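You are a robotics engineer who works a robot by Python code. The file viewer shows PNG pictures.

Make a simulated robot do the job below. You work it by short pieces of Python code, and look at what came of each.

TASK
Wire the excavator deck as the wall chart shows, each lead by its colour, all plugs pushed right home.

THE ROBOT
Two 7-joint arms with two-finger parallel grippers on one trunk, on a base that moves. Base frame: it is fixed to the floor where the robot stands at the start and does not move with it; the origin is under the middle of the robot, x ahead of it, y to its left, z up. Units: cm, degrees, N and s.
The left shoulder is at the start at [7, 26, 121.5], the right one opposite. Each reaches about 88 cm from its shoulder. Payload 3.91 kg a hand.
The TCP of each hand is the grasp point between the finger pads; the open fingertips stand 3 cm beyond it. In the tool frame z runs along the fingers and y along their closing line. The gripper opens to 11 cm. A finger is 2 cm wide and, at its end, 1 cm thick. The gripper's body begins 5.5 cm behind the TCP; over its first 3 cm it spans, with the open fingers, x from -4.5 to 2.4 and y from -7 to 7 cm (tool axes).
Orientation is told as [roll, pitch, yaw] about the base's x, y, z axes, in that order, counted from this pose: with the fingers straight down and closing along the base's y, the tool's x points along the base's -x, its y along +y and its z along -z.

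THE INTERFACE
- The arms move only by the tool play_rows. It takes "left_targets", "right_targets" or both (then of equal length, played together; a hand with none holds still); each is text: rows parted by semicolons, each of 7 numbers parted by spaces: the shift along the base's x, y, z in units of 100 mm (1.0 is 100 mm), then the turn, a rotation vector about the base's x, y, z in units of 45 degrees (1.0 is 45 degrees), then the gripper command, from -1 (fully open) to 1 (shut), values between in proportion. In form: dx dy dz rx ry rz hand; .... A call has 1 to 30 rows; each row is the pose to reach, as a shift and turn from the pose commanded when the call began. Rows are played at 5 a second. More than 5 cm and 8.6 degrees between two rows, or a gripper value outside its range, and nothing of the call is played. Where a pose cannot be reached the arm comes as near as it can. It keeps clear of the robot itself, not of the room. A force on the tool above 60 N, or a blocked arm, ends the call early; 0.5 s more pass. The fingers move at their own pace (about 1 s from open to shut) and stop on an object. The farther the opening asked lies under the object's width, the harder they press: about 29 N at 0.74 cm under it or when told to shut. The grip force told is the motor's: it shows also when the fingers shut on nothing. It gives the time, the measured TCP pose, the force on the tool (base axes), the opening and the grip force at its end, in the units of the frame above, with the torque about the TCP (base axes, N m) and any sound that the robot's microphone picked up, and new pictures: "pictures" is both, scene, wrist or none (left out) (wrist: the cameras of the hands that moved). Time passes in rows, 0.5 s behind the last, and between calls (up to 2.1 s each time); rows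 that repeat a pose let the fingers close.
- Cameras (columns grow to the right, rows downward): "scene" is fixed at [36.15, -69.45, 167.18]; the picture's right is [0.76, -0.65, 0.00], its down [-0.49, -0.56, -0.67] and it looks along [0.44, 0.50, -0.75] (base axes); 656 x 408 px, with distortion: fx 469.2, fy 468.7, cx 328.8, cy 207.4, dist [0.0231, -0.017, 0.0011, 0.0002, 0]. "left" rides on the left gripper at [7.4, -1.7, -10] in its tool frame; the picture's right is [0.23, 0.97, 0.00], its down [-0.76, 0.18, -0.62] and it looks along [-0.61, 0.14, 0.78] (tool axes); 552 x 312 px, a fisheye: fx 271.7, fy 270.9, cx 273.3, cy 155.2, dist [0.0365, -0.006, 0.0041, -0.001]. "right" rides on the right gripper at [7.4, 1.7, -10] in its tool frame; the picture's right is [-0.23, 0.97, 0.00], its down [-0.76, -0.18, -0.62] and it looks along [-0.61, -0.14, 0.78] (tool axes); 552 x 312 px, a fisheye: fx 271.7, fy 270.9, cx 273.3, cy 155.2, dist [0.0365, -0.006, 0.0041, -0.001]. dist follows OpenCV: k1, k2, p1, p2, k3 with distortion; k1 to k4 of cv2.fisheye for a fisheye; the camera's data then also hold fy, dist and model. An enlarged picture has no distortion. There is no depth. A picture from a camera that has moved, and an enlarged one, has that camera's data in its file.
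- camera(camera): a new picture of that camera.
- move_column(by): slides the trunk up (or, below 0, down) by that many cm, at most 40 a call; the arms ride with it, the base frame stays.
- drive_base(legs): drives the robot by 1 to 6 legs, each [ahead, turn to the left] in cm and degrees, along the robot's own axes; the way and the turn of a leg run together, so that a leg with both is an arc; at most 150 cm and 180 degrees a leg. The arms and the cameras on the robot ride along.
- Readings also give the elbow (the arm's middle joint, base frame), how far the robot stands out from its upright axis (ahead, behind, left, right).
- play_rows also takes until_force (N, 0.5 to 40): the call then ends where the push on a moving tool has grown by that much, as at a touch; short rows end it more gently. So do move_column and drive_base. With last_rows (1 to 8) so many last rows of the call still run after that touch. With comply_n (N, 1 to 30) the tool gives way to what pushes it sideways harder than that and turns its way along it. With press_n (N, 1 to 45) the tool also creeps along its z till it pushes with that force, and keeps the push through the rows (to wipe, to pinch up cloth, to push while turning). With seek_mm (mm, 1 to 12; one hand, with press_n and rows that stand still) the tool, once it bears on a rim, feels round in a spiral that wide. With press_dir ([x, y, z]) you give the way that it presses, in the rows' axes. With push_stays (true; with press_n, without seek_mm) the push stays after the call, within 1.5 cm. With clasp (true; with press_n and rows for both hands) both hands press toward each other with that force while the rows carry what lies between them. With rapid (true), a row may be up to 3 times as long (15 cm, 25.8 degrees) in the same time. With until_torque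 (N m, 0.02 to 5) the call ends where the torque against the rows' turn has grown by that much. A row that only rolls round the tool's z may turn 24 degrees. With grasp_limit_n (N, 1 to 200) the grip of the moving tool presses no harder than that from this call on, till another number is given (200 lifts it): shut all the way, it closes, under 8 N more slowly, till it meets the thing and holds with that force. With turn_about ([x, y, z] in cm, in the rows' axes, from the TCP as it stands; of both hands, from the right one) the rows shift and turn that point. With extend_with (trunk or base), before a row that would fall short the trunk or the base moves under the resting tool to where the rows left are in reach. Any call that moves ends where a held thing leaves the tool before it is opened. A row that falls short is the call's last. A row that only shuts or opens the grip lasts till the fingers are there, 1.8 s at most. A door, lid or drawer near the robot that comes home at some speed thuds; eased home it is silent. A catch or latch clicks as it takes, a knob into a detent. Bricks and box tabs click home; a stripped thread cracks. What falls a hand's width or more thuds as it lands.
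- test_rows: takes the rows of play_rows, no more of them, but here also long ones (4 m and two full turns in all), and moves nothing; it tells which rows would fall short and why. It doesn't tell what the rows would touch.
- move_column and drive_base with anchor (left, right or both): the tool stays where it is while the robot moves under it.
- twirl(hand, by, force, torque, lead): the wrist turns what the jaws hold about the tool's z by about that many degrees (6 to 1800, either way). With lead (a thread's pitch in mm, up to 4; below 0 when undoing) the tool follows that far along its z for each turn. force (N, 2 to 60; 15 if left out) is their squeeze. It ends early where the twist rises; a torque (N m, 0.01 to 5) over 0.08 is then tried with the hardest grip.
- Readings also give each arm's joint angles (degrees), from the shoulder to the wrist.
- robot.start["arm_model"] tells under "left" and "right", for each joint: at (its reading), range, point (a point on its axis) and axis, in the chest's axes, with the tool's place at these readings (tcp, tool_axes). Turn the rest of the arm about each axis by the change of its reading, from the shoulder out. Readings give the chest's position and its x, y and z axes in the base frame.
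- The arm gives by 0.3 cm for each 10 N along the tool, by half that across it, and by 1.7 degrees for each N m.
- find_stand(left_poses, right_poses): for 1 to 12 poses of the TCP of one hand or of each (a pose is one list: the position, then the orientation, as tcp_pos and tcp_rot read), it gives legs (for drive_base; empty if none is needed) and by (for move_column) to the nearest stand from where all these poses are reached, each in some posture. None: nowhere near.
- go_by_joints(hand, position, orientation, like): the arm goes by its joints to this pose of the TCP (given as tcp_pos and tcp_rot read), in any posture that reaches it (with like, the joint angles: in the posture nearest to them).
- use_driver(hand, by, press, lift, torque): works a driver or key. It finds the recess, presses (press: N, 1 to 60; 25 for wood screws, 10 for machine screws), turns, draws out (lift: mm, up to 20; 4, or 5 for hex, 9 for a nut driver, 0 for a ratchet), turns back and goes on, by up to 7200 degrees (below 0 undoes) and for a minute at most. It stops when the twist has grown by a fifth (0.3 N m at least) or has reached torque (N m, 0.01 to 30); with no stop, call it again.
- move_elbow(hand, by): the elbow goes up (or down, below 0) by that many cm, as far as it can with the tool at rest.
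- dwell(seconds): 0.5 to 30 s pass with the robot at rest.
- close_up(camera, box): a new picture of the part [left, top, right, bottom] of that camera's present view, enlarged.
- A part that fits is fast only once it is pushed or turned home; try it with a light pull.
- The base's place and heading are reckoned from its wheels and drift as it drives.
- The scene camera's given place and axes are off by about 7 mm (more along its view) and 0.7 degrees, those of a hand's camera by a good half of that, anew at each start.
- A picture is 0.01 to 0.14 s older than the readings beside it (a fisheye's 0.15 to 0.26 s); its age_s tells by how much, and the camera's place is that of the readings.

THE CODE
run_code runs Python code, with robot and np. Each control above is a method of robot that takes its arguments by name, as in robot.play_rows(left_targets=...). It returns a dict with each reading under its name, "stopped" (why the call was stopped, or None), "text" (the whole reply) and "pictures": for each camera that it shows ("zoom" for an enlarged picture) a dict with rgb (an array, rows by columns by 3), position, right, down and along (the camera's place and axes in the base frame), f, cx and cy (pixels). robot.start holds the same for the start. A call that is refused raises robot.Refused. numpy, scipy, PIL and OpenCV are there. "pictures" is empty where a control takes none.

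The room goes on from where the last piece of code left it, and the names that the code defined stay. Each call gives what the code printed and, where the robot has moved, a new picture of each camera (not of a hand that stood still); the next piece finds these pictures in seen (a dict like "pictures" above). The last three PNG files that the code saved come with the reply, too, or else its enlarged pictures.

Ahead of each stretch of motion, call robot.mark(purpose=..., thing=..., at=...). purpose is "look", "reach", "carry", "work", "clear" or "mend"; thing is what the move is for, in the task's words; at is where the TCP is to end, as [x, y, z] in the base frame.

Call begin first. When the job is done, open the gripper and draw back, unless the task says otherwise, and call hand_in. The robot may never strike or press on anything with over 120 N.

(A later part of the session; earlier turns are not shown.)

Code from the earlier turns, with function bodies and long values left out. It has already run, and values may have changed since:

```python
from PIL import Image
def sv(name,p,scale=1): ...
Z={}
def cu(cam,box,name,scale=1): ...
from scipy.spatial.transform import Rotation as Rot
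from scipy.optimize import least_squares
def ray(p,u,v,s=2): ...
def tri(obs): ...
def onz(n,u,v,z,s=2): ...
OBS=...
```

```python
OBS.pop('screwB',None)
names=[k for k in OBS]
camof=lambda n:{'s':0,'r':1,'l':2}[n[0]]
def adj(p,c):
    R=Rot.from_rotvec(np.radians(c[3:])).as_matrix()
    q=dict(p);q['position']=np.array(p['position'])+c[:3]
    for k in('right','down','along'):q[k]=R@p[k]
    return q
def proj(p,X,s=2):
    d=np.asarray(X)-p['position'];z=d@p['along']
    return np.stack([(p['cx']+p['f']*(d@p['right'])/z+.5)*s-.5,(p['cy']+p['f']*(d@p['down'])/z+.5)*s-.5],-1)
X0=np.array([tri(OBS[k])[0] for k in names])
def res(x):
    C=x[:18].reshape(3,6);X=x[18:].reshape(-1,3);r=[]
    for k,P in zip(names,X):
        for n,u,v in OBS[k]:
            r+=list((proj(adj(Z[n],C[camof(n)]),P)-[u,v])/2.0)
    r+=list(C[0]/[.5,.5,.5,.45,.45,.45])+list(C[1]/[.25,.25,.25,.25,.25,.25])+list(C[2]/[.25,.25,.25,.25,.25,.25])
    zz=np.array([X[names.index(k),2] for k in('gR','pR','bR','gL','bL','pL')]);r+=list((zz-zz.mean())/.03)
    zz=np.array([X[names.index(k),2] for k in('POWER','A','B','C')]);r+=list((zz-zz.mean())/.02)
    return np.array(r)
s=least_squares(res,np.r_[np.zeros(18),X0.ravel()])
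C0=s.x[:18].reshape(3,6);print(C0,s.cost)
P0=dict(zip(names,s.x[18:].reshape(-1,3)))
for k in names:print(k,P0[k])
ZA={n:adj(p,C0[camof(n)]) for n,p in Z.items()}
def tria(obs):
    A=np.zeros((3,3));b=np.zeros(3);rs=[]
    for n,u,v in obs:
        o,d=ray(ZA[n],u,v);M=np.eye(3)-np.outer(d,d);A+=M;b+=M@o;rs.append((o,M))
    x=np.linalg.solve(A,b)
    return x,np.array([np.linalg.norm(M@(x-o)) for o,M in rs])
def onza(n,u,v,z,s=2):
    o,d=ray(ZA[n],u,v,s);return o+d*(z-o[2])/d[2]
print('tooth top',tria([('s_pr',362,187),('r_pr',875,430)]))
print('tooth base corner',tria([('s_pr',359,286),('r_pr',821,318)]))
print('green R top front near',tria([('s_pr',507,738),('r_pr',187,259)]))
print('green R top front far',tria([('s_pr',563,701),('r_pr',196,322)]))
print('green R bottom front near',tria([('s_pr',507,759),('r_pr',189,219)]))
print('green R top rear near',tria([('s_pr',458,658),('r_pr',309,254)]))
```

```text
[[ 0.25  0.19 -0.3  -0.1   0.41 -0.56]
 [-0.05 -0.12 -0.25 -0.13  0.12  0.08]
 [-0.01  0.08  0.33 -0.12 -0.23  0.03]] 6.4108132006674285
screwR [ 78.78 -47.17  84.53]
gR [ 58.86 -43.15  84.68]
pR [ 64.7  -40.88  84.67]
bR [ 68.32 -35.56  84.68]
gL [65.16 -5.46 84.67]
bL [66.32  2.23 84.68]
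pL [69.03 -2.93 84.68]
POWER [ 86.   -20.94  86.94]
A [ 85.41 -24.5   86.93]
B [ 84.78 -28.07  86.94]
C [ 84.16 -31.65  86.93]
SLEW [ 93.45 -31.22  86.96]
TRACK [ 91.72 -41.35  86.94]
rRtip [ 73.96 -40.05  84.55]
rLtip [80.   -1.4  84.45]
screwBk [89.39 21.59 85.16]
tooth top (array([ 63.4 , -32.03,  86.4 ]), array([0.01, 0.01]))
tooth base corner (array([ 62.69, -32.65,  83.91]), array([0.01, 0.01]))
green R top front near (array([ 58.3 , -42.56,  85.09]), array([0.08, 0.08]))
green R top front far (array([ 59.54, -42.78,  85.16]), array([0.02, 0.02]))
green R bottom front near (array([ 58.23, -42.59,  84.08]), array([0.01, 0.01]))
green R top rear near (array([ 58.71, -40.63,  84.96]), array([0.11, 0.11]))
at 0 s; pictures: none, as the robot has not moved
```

```python
import cv2
ZT=83.92
e2=P0['POWER']-P0['C'];e2[2]=0;e2/=np.linalg.norm(e2);e1=np.array([e2[1],-e2[0],0]);print(e1,np.degrees(np.arctan2(e1[1],e1[0])))
tf=lambda X:np.array([X@e1,X@e2,X[2]])
P0['BOOM']=onza('s_pack',685,440,86.94);P0['PACK']=onza('s_pack',503,276,86.94)
for k in P0:print(k,P0[k],tf(P0[k]))
for z in (86.3,86.6,86.94):print('pack',z,tf(onza('s_pack',503,276,z)))
print('pack corner bottom',tf(onza('s_pack',438,461,84.4)),[tf(onza('s_pack',440,401,z)) for z in (86.3,86.6,86.94)])
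print('rec corner bottom',tf(onza('s_rec',780,822,84.4)),[tf(onza('s_rec',785,745,z)) for z in (86.3,86.6,86.94)])
print('wall foot',tf(onza('s_track',700,285,ZT)),tf(onza('s_pack',400,48,ZT)),tf(onza('s_left',925,60,ZT)))
print('table front',tf(onza('s_pr',0,150,ZT)),tf(onza('s_pr',400,822,ZT)),tf(onza('s_left',118,350,ZT)))
print('table right',tf(onza('s_pr',860,822,ZT)),tf(onza('s_pr',1310,535,ZT)))
z=robot.close_up(camera='scene',box=[150,100,656,408])['pictures']['zoom'];Z['s_all']=z;ZA['s_all']=adj(z,C0[0]);sv('s_all.png',z,2)
def topview(p,z,xr=(50,112),yr=(-62,25),k=12):
    ys=np.arange(yr[1],yr[0],-1/k);xs=np.arange(xr[1],xr[0],-1/k)
    Y,X=np.meshgrid(ys,xs);W=np.stack([X,Y,np.full_like(X,z)],-1)
    uv=proj(p,W,1).astype(np.float32)
    im=cv2.remap(np.asarray(p['rgb']),uv[...,0],uv[...,1],cv2.INTER_CUBIC)
    for x in range(int(xr[0]/10+1)*10,int(xr[1]),10):
        r=int((xr[1]-x)*k);cv2.line(im,(0,r),(im.shape[1],r),(255,255,255),1);cv2.putText(im,str(x),(2,r-2),0,.5,(255,255,0),1)
    for y in range(int(yr[0]/10)*10,int(yr[1]),10):
        c=int((yr[1]-y)*k);cv2.line(im,(c,0),(c,im.shape[0]),(255,255,255),1);cv2.putText(im,str(y),(c+2,12),0,.5,(255,255,0),1)
    return im
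Image.fromarray(topview(ZA['s_all'],ZT)).save('top.png')
```

```text
[ 0.99 -0.17  0.  ] -9.752213371413859
screwR [ 78.78 -47.17  84.53] [ 85.63 -33.14  84.53]
gR [ 58.86 -43.15  84.68] [ 65.32 -32.55  84.68]
pR [ 64.7  -40.88  84.67] [ 70.69 -29.33  84.67]
bR [ 68.32 -35.56  84.68] [ 73.35 -23.48  84.68]
gL [65.16 -5.46 84.67] [65.14  5.66 84.67]
bL [66.32  2.23 84.68] [64.99 13.43 84.68]
pL [69.03 -2.93 84.68] [68.53  8.8  84.68]
POWER [ 86.   -20.94  86.94] [88.31 -6.07 86.94]
A [ 85.41 -24.5   86.93] [88.33 -9.68 86.93]
B [ 84.78 -28.07  86.94] [ 88.31 -13.31  86.94]
C [ 84.16 -31.65  86.93] [ 88.31 -16.94  86.93]
SLEW [ 93.45 -31.22  86.96] [ 97.39 -14.94  86.96]
TRACK [ 91.72 -41.35  86.94] [ 97.4  -25.21  86.94]
rRtip [ 73.96 -40.05  84.55] [ 79.68 -26.94  84.55]
rLtip [80.   -1.4  84.45] [79.08 12.17 84.45]
screwBk [89.39 21.59 85.16] [84.44 36.41 85.16]
BOOM [ 95.23 -21.07  86.94] [97.42 -4.64 86.94]
PACK [ 95.83 -14.55  86.94] [96.91  1.89 86.94]
pack 86.3 [97.3  2.4 86.3]
pack 86.6 [97.12  2.16 86.6 ]
pack 86.94 [96.91  1.89 86.94]
pack corner bottom [93.71 -0.31 84.4 ] [array([93.75, -0.19, 86.3 ]), array([93.58, -0.42, 86.6 ]), array([93.38, -0.69, 86.94])]
rec corner bottom [ 85.22 -18.91  84.4 ] [array([ 85.31, -18.7 ,  86.3 ]), array([ 85.17, -18.86,  86.6 ]), array([ 85.01, -19.04,  86.94])]
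wall foot [100.62 -18.36  83.92] [101.21  12.47  83.92] [101.5   40.76  83.92]
table front [ 62.28 -14.6   83.92] [ 62.2  -32.04  83.92] [62.44 40.97 83.92]
table right [ 69.83 -36.76  83.92] [ 81.   -36.68  83.92]
at 0 s; pictures: s_all.png, top.png
```

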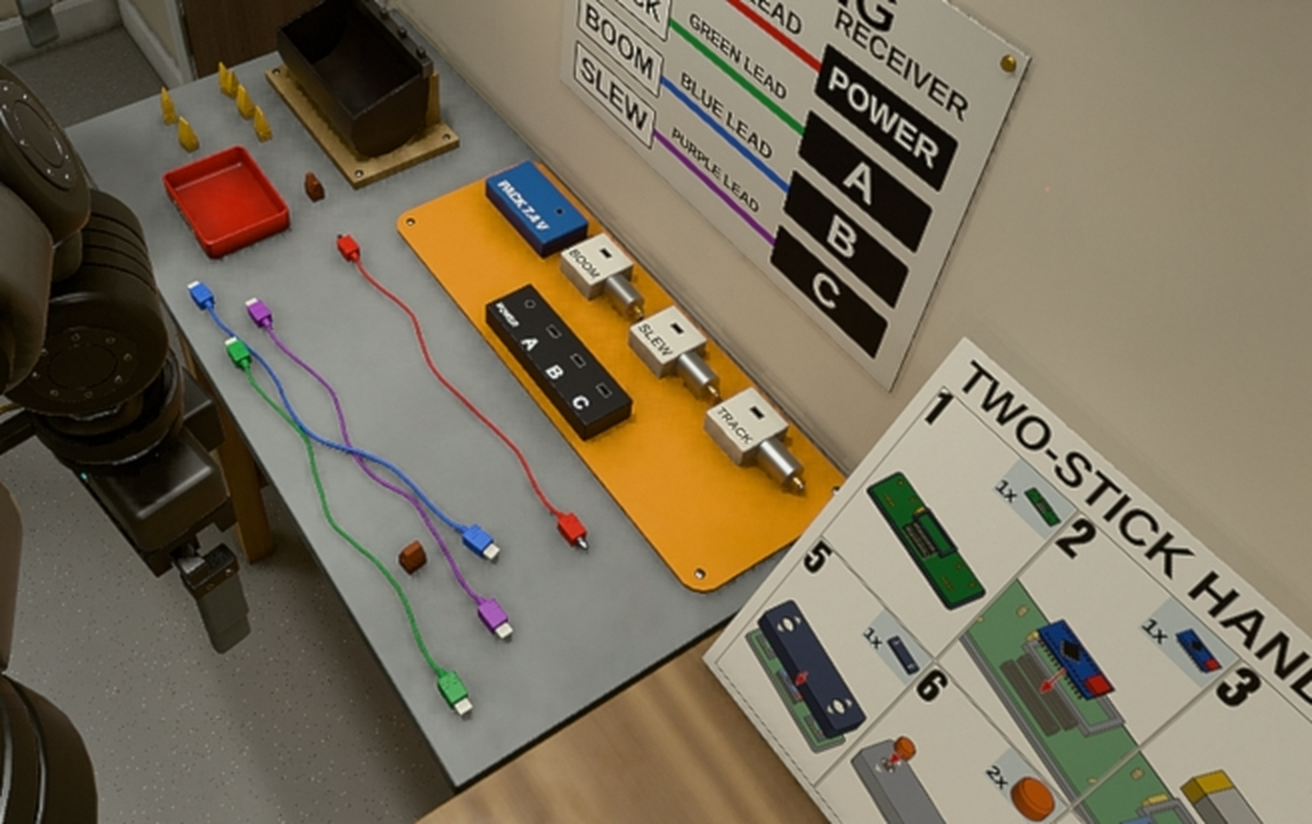

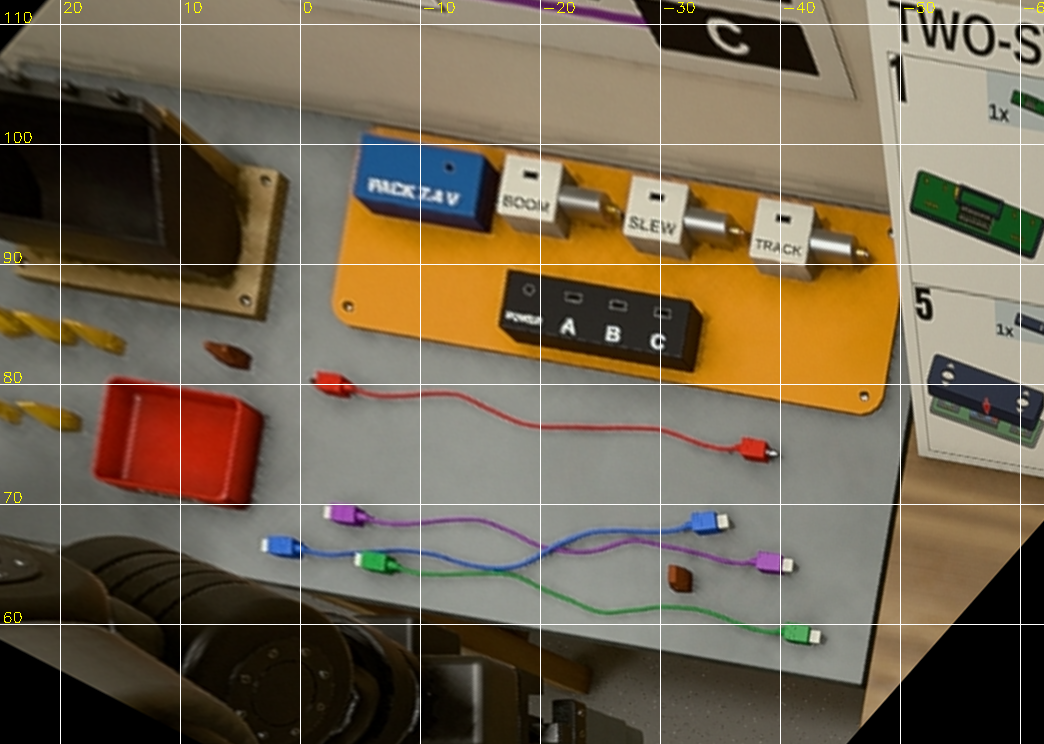

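```python
AM=robot.start['arm_model']
R0=np.array([[-1,0,0],[0,1,0],[0,0,-1.]])
def rv(a,t):
    a=np.asarray(a,float);a=a/np.linalg.norm(a);K=np.array([[0,-a[2],a[1]],[a[2],0,-a[0]],[-a[1],a[0],0]]);t=np.radians(t)
    return np.eye(3)+np.sin(t)*K+(1-np.cos(t))*K@K
Rz=lambda t:rv([0,0,1],t);Ry=lambda t:rv([0,1,0],t);Rx=lambda t:rv([1,0,0],t)
def rpy2R(r):return Rot.from_euler('xyz',r,degrees=True).as_matrix()@R0
def R2rpy(R):return Rot.from_matrix(R@R0.T).as_euler('xyz',degrees=True)
for h in AM:
    m=AM[h];m['ax']=np.array(m['axis'],float);m['ax']/=np.linalg.norm(m['ax'],axis=1)[:,None];m['pt']=np.array(m['point'],float)
    m['Rt']=Rot.from_matrix(np.array(m['tool_axes']).T).as_matrix();m['rg']=np.array(m['range'])
def fk(h,q,full=False):
    m=AM[h];R=np.eye(3);t=np.zeros(3);pts=[];axs=[]
    for i in range(7):
        pts.append(R@m['pt'][i]+t);axs.append(R@m['ax'][i])
        Ri=rv(m['ax'][i],q[i]-m['at'][i]);ti=m['pt'][i]-Ri@m['pt'][i]
        t=R@ti+t;R=R@Ri
    p=R@np.array(m['tcp'])+t;Rr=R@m['Rt']
    return (p,Rr,np.array(pts),np.array(axs)) if full else (p,Rr)
def ik(h,p,R,q0,it=60,mid=0.0):
    m=AM[h];q=np.array(q0,float);lo,hi=m['rg'].T
    for _ in range(it):
        pp,RR,pts,axs=fk(h,q,True)
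        e=np.r_[p-pp,20*Rot.from_matrix(R@RR.T).as_rotvec()]
        J=np.vstack([np.cross(axs,pp-pts).T,20*axs.T])
        w=np.ones(7)
        for k in range(3):
            Jw=J*w;Ji=Jw.T@np.linalg.inv(Jw@Jw.T+1.0*np.eye(6))
            u=(q-(lo+hi)/2)/((hi-lo)/2)
            dq=w*(Ji@e+(np.eye(7)-Ji@Jw)@(-mid*u**5*w))
            bad=((q+np.degrees(dq)>hi)|(q+np.degrees(dq)<lo))&(w>0)
            if not bad.any():break
            w[bad]=0
        dq=np.degrees(dq);dq*=min(1,15/max(1e-9,np.abs(dq).max()))
        q=np.clip(q+dq,lo,hi)
        if np.linalg.norm(e)<.02 and np.abs(dq).max()<.1:break
    pp,RR=fk(h,q);return q,np.linalg.norm(np.r_[p-pp,20*Rot.from_matrix(R@RR.T).as_rotvec()])
YT=np.degrees(np.arctan2(e1[1],e1[0]))
def Rgrasp(fyaw,th=45):return Rz(fyaw-180)@Ry(th)@R0
def Rins(th=45,yaw=None):return Rz(YT if yaw is None else yaw)@Ry(-(90-th))@R0
print(Rgrasp(-100),Rins())
def sols(h,p,R,base,n=25,seed=0):
    rng=np.random.default_rng(seed);m=AM[h];lo,hi=m['rg'].T
    Rb=Rz(base[2]);pc=Rb.T@(p-np.array([base[0],base[1],base[3]]));Rc=Rb.T@R
    out=[]
    for i in range(n):
        q,e=ik(h,pc,Rc,rng.uniform(lo,hi),mid=.15)
        if e<.3 and all(np.abs(q-o).max()>25 for o in out):out.append(q)
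    return out
import time;t0=time.time()
base=[20,-15,-10,121.5]
for h in('left','right'):
  for nm,p,R in[('Rend',np.array([66,-38,85.]),Rgrasp(-100)),('Lend',np.array([68,-3,85.]),Rgrasp(80)),('ins',np.array([93,-28,88.]),Rins()),('insR',np.array([85,-26,88.]),Rins())]:
    for q in sols(h,p-2.3*R[:,2],R,base):
        print(h,nm,q.round(),'elbow',fk(h,q,True)[2][3].round())
print(time.time()-t0)
```

```text
[[-0.12 -0.98 -0.12]
 [-0.7   0.17 -0.7 ]
 [ 0.71  0.   -0.71]] [[-0.7   0.17  0.7 ]
 [ 0.12  0.99 -0.12]
 [-0.71  0.   -0.71]]
left Rend [  68.    8.  -88.   85.  -43.   -6. -114.] elbow [ 42.  28. -14.]
left ins [ 47.  -7. -45.  66.  13. -71.  33.] elbow [ 36.  19. -24.]
left insR [ 41.  -1. -58.  86.  36. -83.  23.] elbow [ 33.  23. -27.]
left insR [ 52.   3. -55.  83. -54. -80. 109.] elbow [ 38.  26. -22.]
right Lend [  66.    1.  -88.   86.  -44.  -13. -111.] elbow [ 42. -23. -15.]
right ins [ 46.  -7. -44.  66.  12. -71.  32.] elbow [ 35. -19. -24.]
right insR [ 49.   3. -53.  84. -38. -83.  91.] elbow [ 37. -25. -24.]
right insR [ 41.  -1. -58.  85.  33. -83.  25.] elbow [ 33. -22. -27.]
10.67674708366394
at 0 s; pictures: none, as the robot has not moved
```

```python
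W=lambda a,s,z:a*e1+s*e2+np.array([0,0,z])
def tcp_of(T,R):return T-3*R[:,2]
jobs={'left':[('g',W(79.7,-25,84.8),Rgrasp(-98)),('g',W(73,-21.7,84.8),Rgrasp(-88)),('g',W(65.3,-30.7,84.8),Rgrasp(-100)),('g',W(70.7,-27.5,84.8),Rgrasp(-98)),
 ('i',W(88.3,-6,87.8),Rins()),('i',W(97.4,-15,87.8),Rins()),('i',W(97.4,-4.6,87.8),Rins())],
 'right':[('g',W(79,10.3,84.8),Rgrasp(80)),('g',W(65,11.5,84.8),Rgrasp(82)),('g',W(65,3.7,84.8),Rgrasp(82)),
 ('i',W(97.4,2.4,87.8),Rins()),('i',W(88.3,-17,87.8),Rins()),('i',W(97.4,-25,87.8),Rins())]}
seed={'g':np.array([68,8,-88,85,-43,-10,-114.]),'i':np.array([55,3,-60,70,0,-65,45.])}
def evalbase(x,y,hd,z,verbose=False):
    Rb=Rz(hd);worst=99;out=[]
    for h in jobs:
        lo,hi=AM[h]['rg'].T
        for k,T,R in jobs[h]:
            q,e=ik(h,Rb.T@(tcp_of(T,R)-[x,y,z]),Rb.T@R,seed[k],it=25,mid=.2)
            mg=np.minimum(q-lo,hi-q);mg[3]-=15
            m=mg.min() if e<.3 else -e*5
            worst=min(worst,m);out.append(round(m))
            if verbose:
                pts=fk(h,q,True)[2];print(h,k,q.round(),round(e,2),'elbow',tf(Rb@pts[3]+[x,y,z]).round())
    return worst,out
t0=time.time()
for z in(121.5,130):
  for (x,y,hd) in[(20,-2,-10),(26,-2.2,-10),(20,-4.5,-25),(26,-5.8,-25),(22,-8,-10),(22,-13,-10),(27,-14,-10),(24,-7,-18)]:
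    print(z,x,y,hd,evalbase(x,y,hd,z))
print(time.time()-t0)
```

```text
121.5 20 -2 -10 (np.float64(-69.16058124813543), [1, 19, 5, 8, 16, -69, 11, 33, 29, 23, 17, 31, 38])
121.5 26 -2.2 -10 (np.float64(-23.21650884414362), [9, 19, 6, 10, 18, -23, 15, 39, 18, 11, 22, 18, 36])
121.5 20 -4.5 -25 (np.float64(-84.26197668102975), [35, 34, 29, 34, 23, 21, 33, 2, 17, 28, -84, 22, 22])
121.5 26 -5.8 -25 (np.float64(0.3671948295688239), [37, 23, 28, 33, 15, 24, 27, 12, 20, 26, 0, 24, 26])
121.5 22 -8 -10 (np.float64(6.161477234701078), [18, 28, 16, 19, 24, 6, 20, 27, 30, 21, 12, 27, 35])
121.5 22 -13 -10 (np.float64(5.270268476291129), [26, 33, 23, 27, 28, 14, 26, 20, 24, 25, 5, 29, 33])
121.5 27 -14 -10 (np.float64(9.309493513211613), [30, 23, 23, 28, 21, 18, 28, 24, 24, 17, 9, 19, 32])
121.5 24 -7 -18 (np.float64(4.697927869628995), [29, 31, 23, 28, 22, 17, 29, 19, 25, 25, 5, 29, 30])
130 20 -2 -10 (np.float64(-73.52200335228461), [-19, 16, 2, 4, 15, -74, 4, 28, 38, 33, 14, 40, 41])
130 26 -2.2 -10 (np.float64(-26.865264287548207), [3, 18, 4, 8, 18, -27, 13, 36, 28, 22, 22, 27, 44])
130 20 -4.5 -25 (np.float64(-81.52952356505251), [30, 40, 27, 32, 35, 18, 32, -21, 15, 26, -82, 25, 19])
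130 26 -5.8 -25 (np.float64(-35.584276392354745), [35, 33, 28, 33, 27, 23, 37, 8, 20, 31, -36, 30, 28])
130 22 -8 -10 (np.float64(0.527801221565479), [13, 27, 14, 17, 25, 1, 19, 23, 31, 32, 9, 36, 39])
130 22 -13 -10 (np.float64(0.33733760279967484), [23, 35, 23, 26, 32, 12, 26, 16, 23, 35, 0, 36, 36])
130 27 -14 -10 (np.float64(7.6703407461762705), [27, 34, 24, 28, 33, 17, 30, 21, 24, 27, 8, 29, 39])
130 24 -7 -18 (np.float64(0.3961106857974208), [26, 35, 22, 26, 33, 15, 29, 14, 24, 35, 0, 34, 33])
2.1507394313812256
at 0 s; pictures: none, as the robot has not moved
```

```python
for b in[(27,-14,-10,121.5),(27,-8,-15,121.5),(29,-7,-16,124),(30,-5,-18,121.5),(30,-13,-10,125)]:
    print(b,tf(np.array([b[0],b[1],0])));print(evalbase(*b,verbose=True))
lp=[list(tcp_of(T,R))+list(R2rpy(R)) for k,T,R in jobs['left']];rp=[list(tcp_of(T,R))+list(R2rpy(R)) for k,T,R in jobs['right']]
try:
    r=robot.find_stand(left_poses=[[round(float(v),2) for v in p] for p in lp],right_poses=[[round(float(v),2) for v in p] for p in rp]);print(r['text'])
except Exception as ex:print(ex)
cu('right',[100,0,552,130],'r_under',2)
cu('scene',[0,0,330,260],'s_robot',2)
```

```text
(27, -14, -10, 121.5) [28.98 -9.22  0.  ]
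left g [  69.    7.  -89.   83.  -42.   -6. -113.] 0.0 elbow [ 72.  18. 108.]
left g [  63.   14.  -87.  106.  -43.  -28. -100.] 0.0 elbow [ 70.  23. 105.]
left g [  63.    0.  -90.  100.  -45.  -26. -102.] 0.0 elbow [ 70.  14. 104.]
left g [  65.    5.  -88.   97.  -44.  -20. -106.] 0.0 elbow [ 70.  17. 105.]
left i [ 40.  11. -62. 106.   7. -94.  56.] 0.0 elbow [61. 21. 94.]
left i [ 48.  -5. -58.  75.   2. -81.  57.] 0.0 elbow [65. 11. 98.]
left i [ 41.   5. -47.  89.  -2. -82.  50.] 0.0 elbow [62. 18. 94.]
right g [  70.    1.  -90.   77.  -42.   -4. -114.] 0.0 elbow [ 71. -33. 109.]
right g [  63.    1.  -90.  101.  -45.  -25. -104.] 0.0 elbow [ 70. -33. 104.]
right g [  63.   13.  -89.  112.  -45.  -24. -104.] 0.0 elbow [ 69. -41. 104.]
right i [ 52. -14. -62.  62.   1. -78.  62.] 0.0 elbow [ 65. -24. 100.]
right i [ 35.  14. -54. 110.   3. -92.  52.] 0.0 elbow [ 59. -42.  92.]
right i [ 32.  10. -26.  97. -16. -80.  43.] 0.0 elbow [ 58. -40.  91.]
(np.float64(9.309493513211613), [30, 23, 23, 28, 21, 18, 28, 24, 24, 17, 9, 19, 32])
(27, -8, -15, 121.5) [27.96 -3.31  0.  ]
left g [  69.    4.  -88.   78.  -41.   -7. -112.] 0.0 elbow [ 73.  18. 108.]
left g [ 63.  11. -86. 101. -43. -30. -98.] 0.0 elbow [ 71.  23. 105.]
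left g [  63.   -3.  -89.   93.  -43.  -27. -102.] 0.0 elbow [ 70.  14. 105.]
left g [  65.    2.  -88.   91.  -43.  -21. -104.] 0.0 elbow [ 71.  17. 106.]
left i [ 44.   9. -67. 101.  11. -96.  60.] 0.01 elbow [65. 23. 95.]
left i [ 51.  -8. -59.  68.   4. -81.  59.] 0.0 elbow [66. 12. 99.]
left i [ 44.   5. -51.  85.   3. -84.  52.] 0.0 elbow [65. 20. 95.]
right g [  72.    2.  -92.   77.  -42.    2. -117.] 0.0 elbow [ 68. -31. 109.]
right g [  64.    5.  -90.  104.  -45.  -20. -107.] 0.0 elbow [ 66. -33. 105.]
right g [  64.   17.  -89.  113.  -46.  -18. -109.] 0.0 elbow [ 65. -41. 105.]
right i [ 51. -12. -59.  64.  -4. -75.  60.] 0.0 elbow [ 63. -22. 100.]
right i [ 29.  10. -40. 108.  -7. -87.  44.] 0.0 elbow [ 53. -36.  90.]
right i [ 35.   9. -21.  90. -30. -74.  48.] 0.0 elbow [ 56. -37.  92.]
(np.float64(10.72190508713645), [27, 28, 20, 25, 19, 15, 28, 25, 25, 16, 11, 21, 32])
(29, -7, -16, 124) [29.77 -1.99  0.  ]
left g [  66.    4.  -88.   78.  -39.  -10. -113.] 0.0 elbow [ 74.  19. 109.]
left g [  59.   10.  -87.  100.  -40.  -33. -101.] 0.0 elbow [ 72.  23. 105.]
left g [  60.   -4.  -91.   91.  -40.  -29. -105.] 0.0 elbow [ 71.  14. 105.]
left g [  62.    1.  -89.   90.  -40.  -24. -106.] 0.0 elbow [ 72.  17. 106.]
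left i [ 45.  10. -74. 101.  14. -96.  64.] 0.01 elbow [67. 24. 98.]
left i [ 49.  -7. -64.  68.   8. -80.  60.] 0.0 elbow [ 68.  12. 101.]
left i [ 43.   6. -57.  86.   7. -83.  55.] 0.0 elbow [66. 22. 97.]
right g [  68.    3.  -92.   79.  -41.   -1. -119.] 0.0 elbow [ 69. -32. 110.]
right g [  61.    6.  -92.  105.  -43.  -22. -111.] 0.0 elbow [ 67. -33. 105.]
right g [  60.   18.  -90.  113.  -44.  -19. -114.] 0.0 elbow [ 65. -41. 105.]
right i [ 48. -10. -62.  68.  -1. -74.  60.] 0.0 elbow [ 63. -22. 101.]
right i [ 28.  14. -44. 109.  -5. -84.  46.] 0.0 elbow [ 52. -37.  92.]
right i [ 33.  11. -24.  91. -29. -71.  50.] 0.0 elbow [ 56. -37.  94.]
(np.float64(12.746096858937774), [27, 29, 19, 24, 19, 16, 29, 26, 24, 16, 13, 20, 34])
(30, -5, -18, 121.5) [30.41  0.15  0.  ]
left g [  68.    4.  -87.   81.  -42.  -13. -109.] 0.0 elbow [ 76.  19. 107.]
left g [ 62.   8. -87. 102. -43. -35. -94.] 0.0 elbow [ 75.  22. 104.]
left g [ 62.  -6. -89.  92. -43. -31. -99.] 0.0 elbow [ 73.  13. 104.]
left g [  64.   -0.  -88.   92.  -43.  -26. -101.] 0.0 elbow [ 74.  17. 105.]
left i [  46.    9.  -72.  103.   12. -101.   66.] 0.01 elbow [69. 24. 96.]
left i [ 51.  -8. -63.  70.   9. -85.  60.] 0.0 elbow [69. 13. 99.]
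left i [ 44.   6. -57.  89.   8. -89.  55.] 0.0 elbow [69. 22. 96.]
right g [  71.    5.  -91.   84.  -43.   -0. -117.] 0.0 elbow [ 69. -32. 109.]
right g [  63.    7.  -91.  110.  -46.  -21. -107.] 0.0 elbow [ 67. -33. 104.]
right g [  63.   19.  -90.  117.  -46.  -18. -110.] 0.0 elbow [ 65. -41. 105.]
right i [ 48. -10. -59.  73.  -4. -78.  57.] 0.0 elbow [ 63. -22.  98.]
right i [ 25.   9. -35. 111. -11. -87.  40.] 0.0 elbow [ 51. -33.  88.]
right i [ 33.   7. -17.  92. -36. -74.  48.] 0.0 elbow [ 56. -34.  92.]
(np.float64(11.677004309687305), [27, 27, 17, 23, 14, 15, 26, 28, 19, 12, 13, 18, 30])
(30, -13, -10, 125) [31.77 -7.73  0.  ]
left g [  64.    5.  -90.   83.  -40.  -10. -116.] 0.0 elbow [ 73.  18. 109.]
left g [  57.   12.  -88.  105.  -40.  -32. -105.] 0.0 elbow [ 71.  23. 105.]
left g [  57.   -2.  -92.   98.  -42.  -30. -108.] 0.0 elbow [ 70.  14. 104.]
left g [  60.    3.  -91.   96.  -40.  -24. -109.] 0.0 elbow [ 72.  17. 106.]
left i [ 42.  12. -75. 105.  13. -93.  62.] 0.0 elbow [65. 23. 98.]
left i [ 46.  -5. -65.  75.   7. -80.  59.] 0.0 elbow [ 67.  12. 100.]
left i [ 40.   7. -56.  90.   4. -81.  53.] 0.0 elbow [64. 20. 97.]
right g [  65.    3.  -90.   82.  -40.   -9. -116.] 0.0 elbow [ 73. -33. 109.]
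right g [  57.    3.  -91.  104.  -42.  -29. -109.] 0.0 elbow [ 70. -33. 104.]
right g [  55.   15.  -89.  114.  -44.  -29. -111.] 0.0 elbow [ 69. -41. 104.]
right i [ 48. -10. -67.  69.   6. -79.  61.] 0.0 elbow [ 67. -25. 101.]
right i [ 35.  21. -64. 112.   8. -89.  58.] 0.0 elbow [ 61. -45.  96.]
right i [ 27.  14. -29. 100. -14. -77.  45.] 0.0 elbow [ 58. -42.  93.]
(np.float64(13.260758488751023), [28, 24, 21, 26, 22, 18, 30, 26, 25, 15, 13, 17, 29])
legs: [[0.0, -21.8], [40.39, 0.0], [0.0, 21.8]]
by: 0.0
r_under 185.8 153.3 398.3 (552, 552, 3)
s_robot 743.5 525.7 328.1 (412, 656, 3)
at 0 s; pictures: scene, r_under.png, s_robot.png
```

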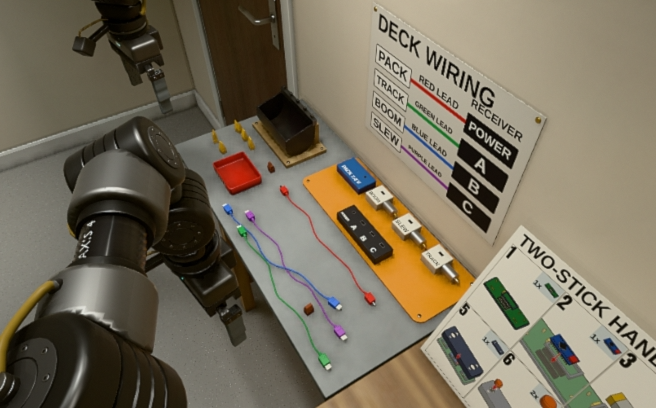

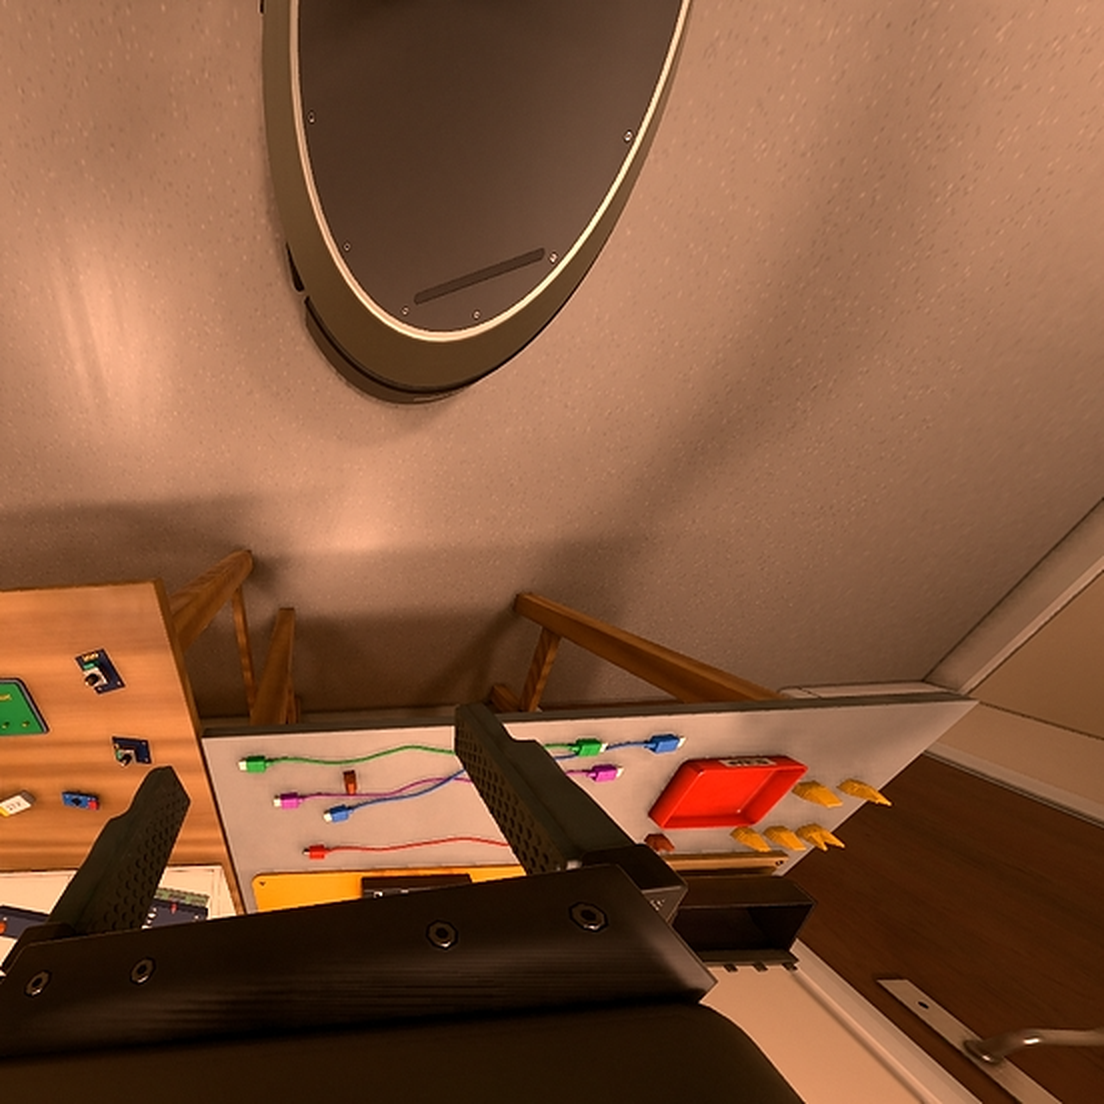

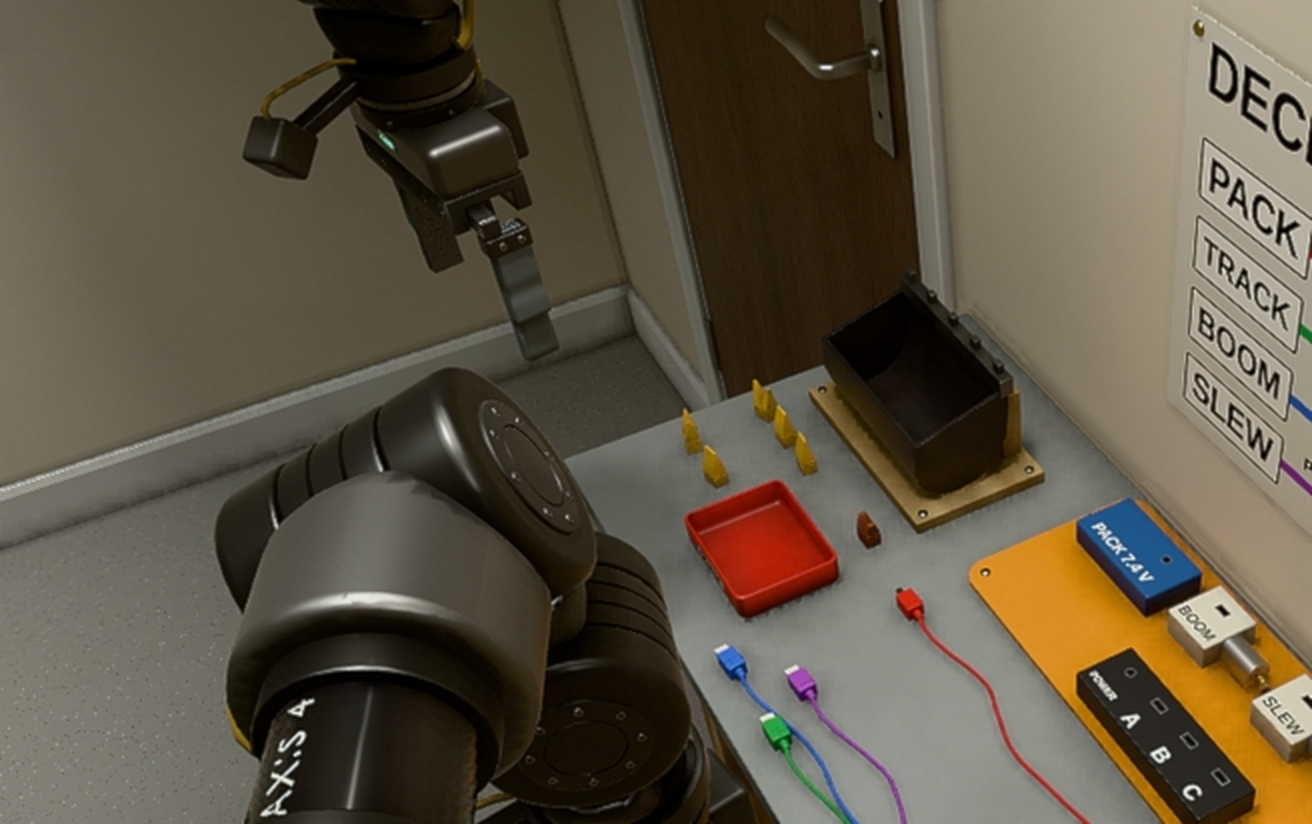

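```python
ZA['r_under']=adj(Z['r_under'],C0[1])
for u,v in[(520,600),(248,555),(288,610),(415,402)]:print(tf(onza('r_under',u,v,0)))
print('right table corner',tf(onza('r_under',160,582,81)))
legs=[[13.5,-24],[16.0,9.5]]
robot.mark(purpose='reach',thing='the leads and the excavator deck',at=[89.5,-13.5,116])
r=robot.drive_base(legs=legs);print(r['text'])
```

```text
[68.76 35.18  0.  ]
[ 53.56 -40.93   0.  ]
[ 67.6 -31.4   0. ]
[27.43  0.32  0.  ]
right table corner [ 48.05 -37.6   81.  ]
t: 3.1
left_tcp_pos: [89.45, -13.95, 116.07]
left_tcp_rot: [0.0, 0.1, -14.7]
left_ft_force: [0.4, -1.0, -0.2]
left_moment: [-0.02, 0.01, 0.0]
left_width: 11.0
left_grip_force: 0.0
left_joint angles: [122.8, 0.3, -118.2, 60.8, -83.7, 41.7, 144.5]
left_elbow: [72.52, 4.42, 140.47]
right_tcp_pos: [64.26, -51.55, 108.82]
right_tcp_rot: [0.1, 0.1, -14.9]
right_ft_force: [0.4, -0.3, -0.1]
right_moment: [0.02, -0.01, -0.02]
right_width: 10.99
right_grip_force: 0.1
right_joint angles: [124.0, 46.7, -110.9, 117.4, -83.7, 22.3, 157.7]
right_elbow: [45.04, -66.08, 136.66]
trunk travel left (down, up): [-72.5, 21.5]
robot x, y, heading: [28.07, -8.41, -14.8]
stands out: [66.1, 28.4, 32.8, 59.1]
chest position: [28.33, -8.04, 121.5]
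chest axes: [[0.9671, -0.2546, -0.0021], [0.2546, 0.9671, 0.0], [0.0021, -0.0005, 1.0]]
at 3 s; pictures: scene, right, left
```

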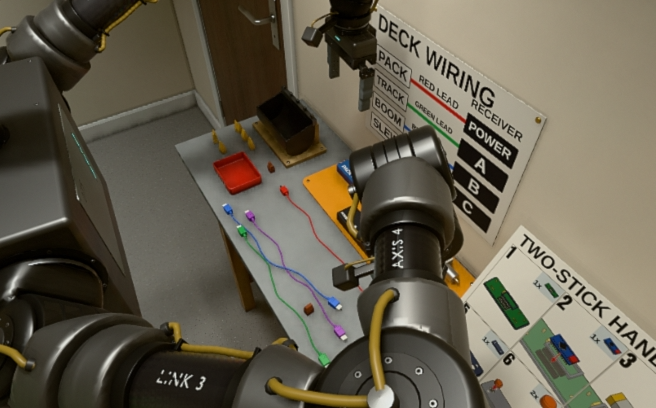

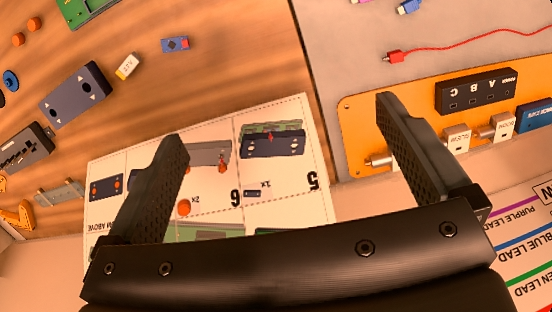

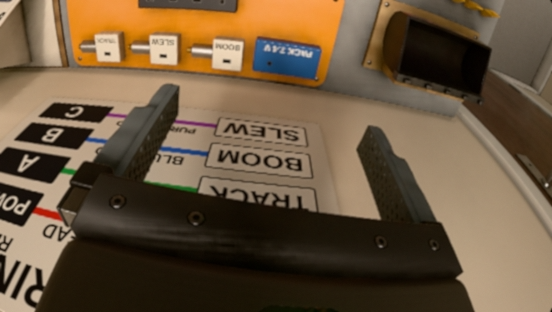

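```python
ST=r
cu('left',[90,0,250,70],'l2_a',2)
cu('right',[425,65,552,150],'r2_a',2)
cu('right',[335,0,440,120],'r2_b',2)
```

```text
l2_a 687.6 612.8 647.7 (552, 552, 3)
r2_a 548.4 -338.3 426.1 (552, 552, 3)
r2_b 920.1 -191.8 673.9 (552, 552, 3)
at 3 s; pictures: l2_a.png, r2_a.png, r2_b.png
```

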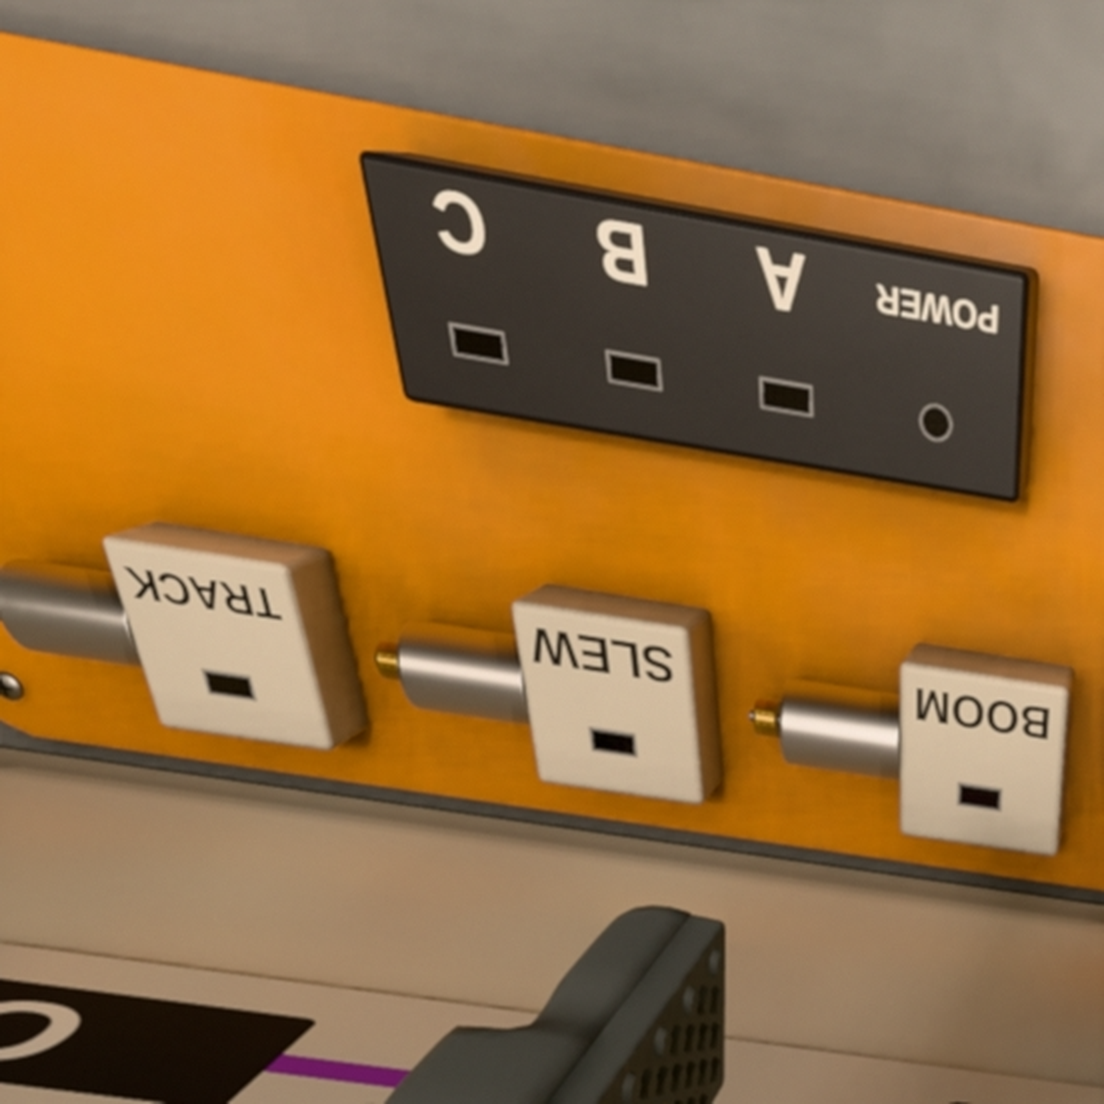

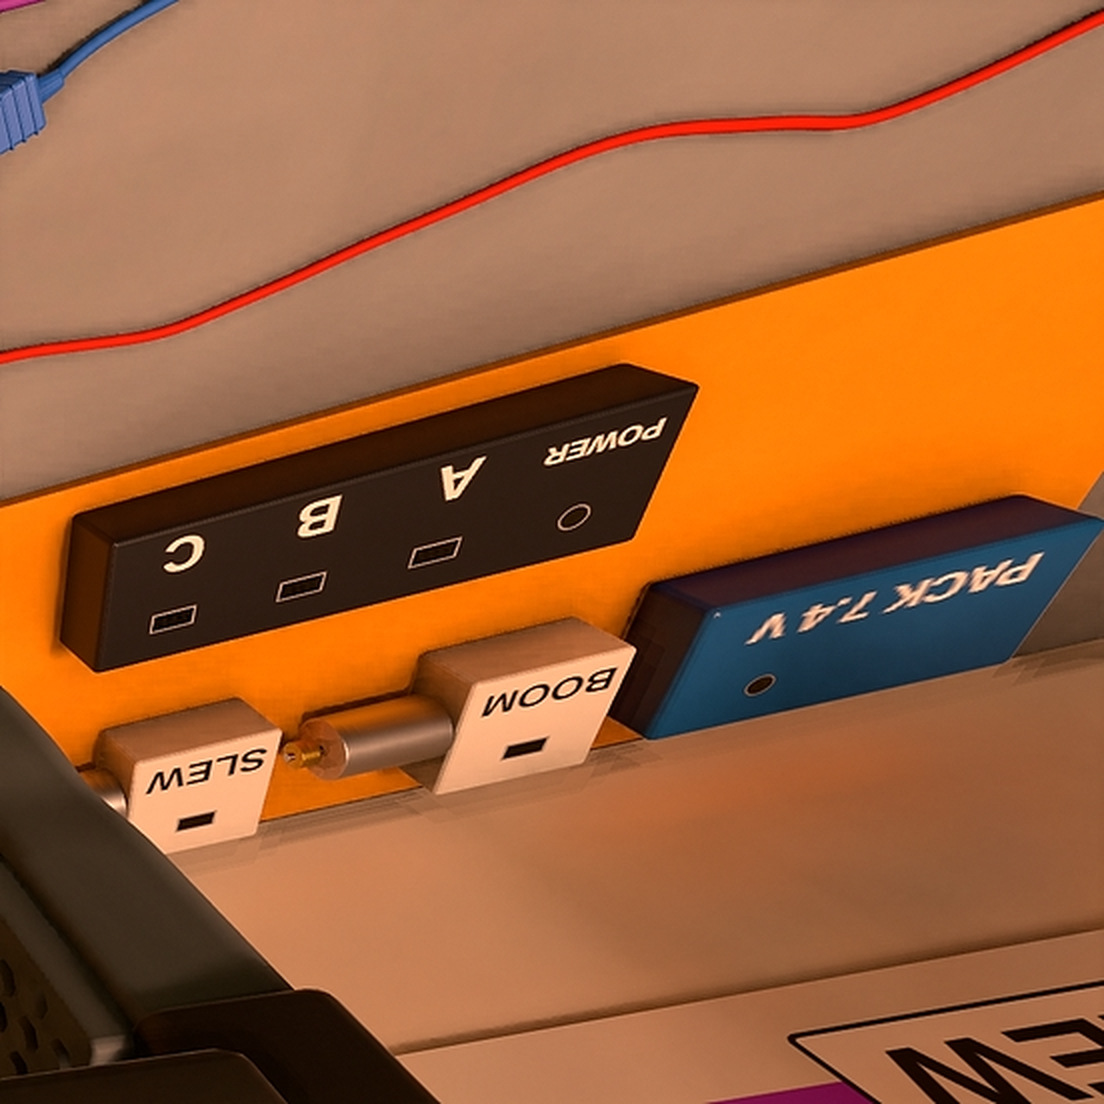

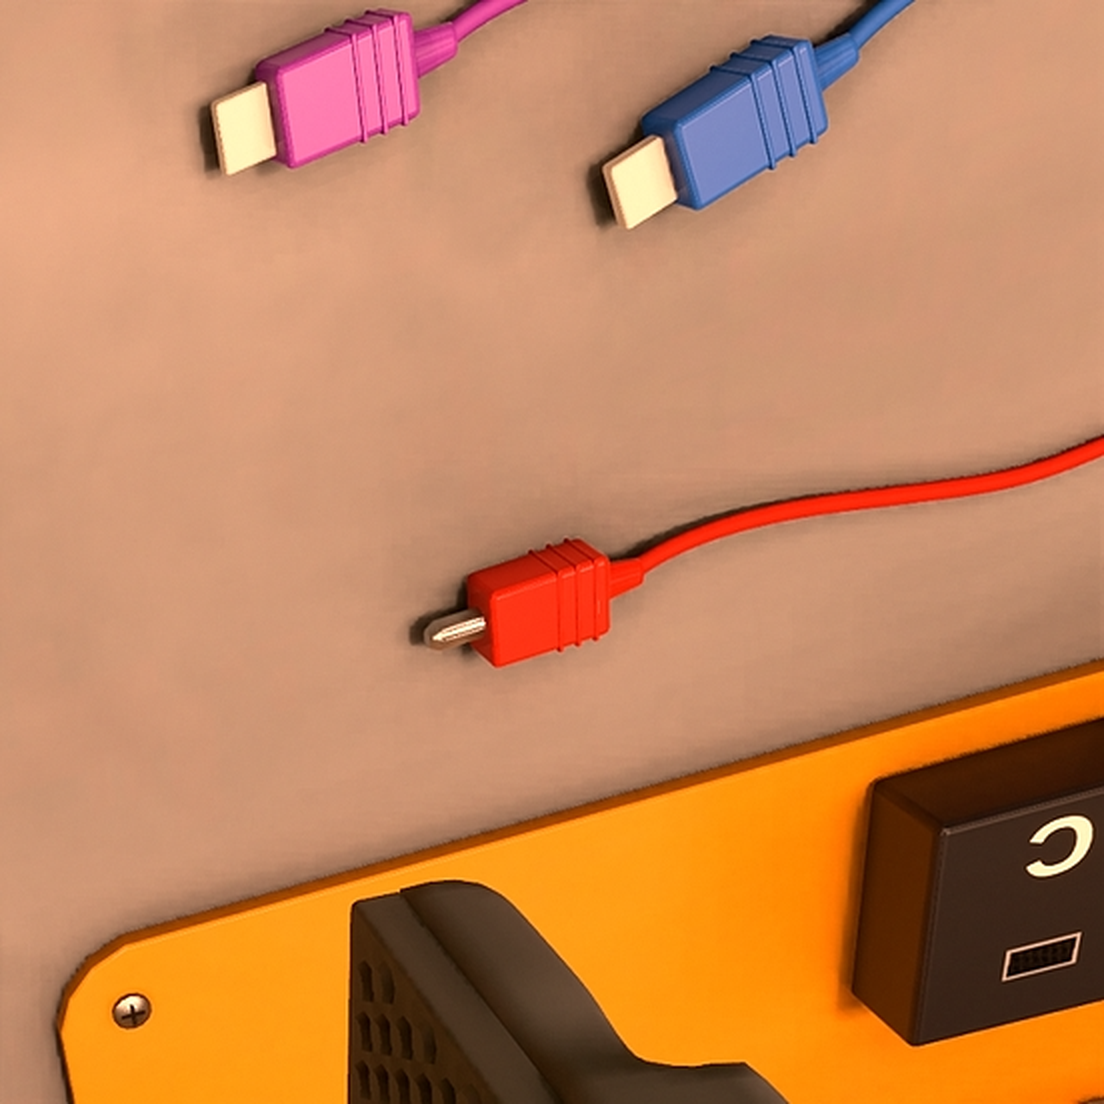

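```python
cu('left',[200,0,340,80],'l2_b',2)
cu('right',[365,80,445,160],'r2_f',2)
cu('scene',[295,0,395,120],'s2_hand',2)
```

```text
l2_b 942.7 289.5 717.3 (552, 552, 3)
r2_f 1415.1 -494.6 491.3 (552, 552, 3)
s2_hand 1613.4 272.4 712.1 (412, 656, 3)
at 3 s; pictures: l2_b.png, r2_f.png, s2_hand.png
```

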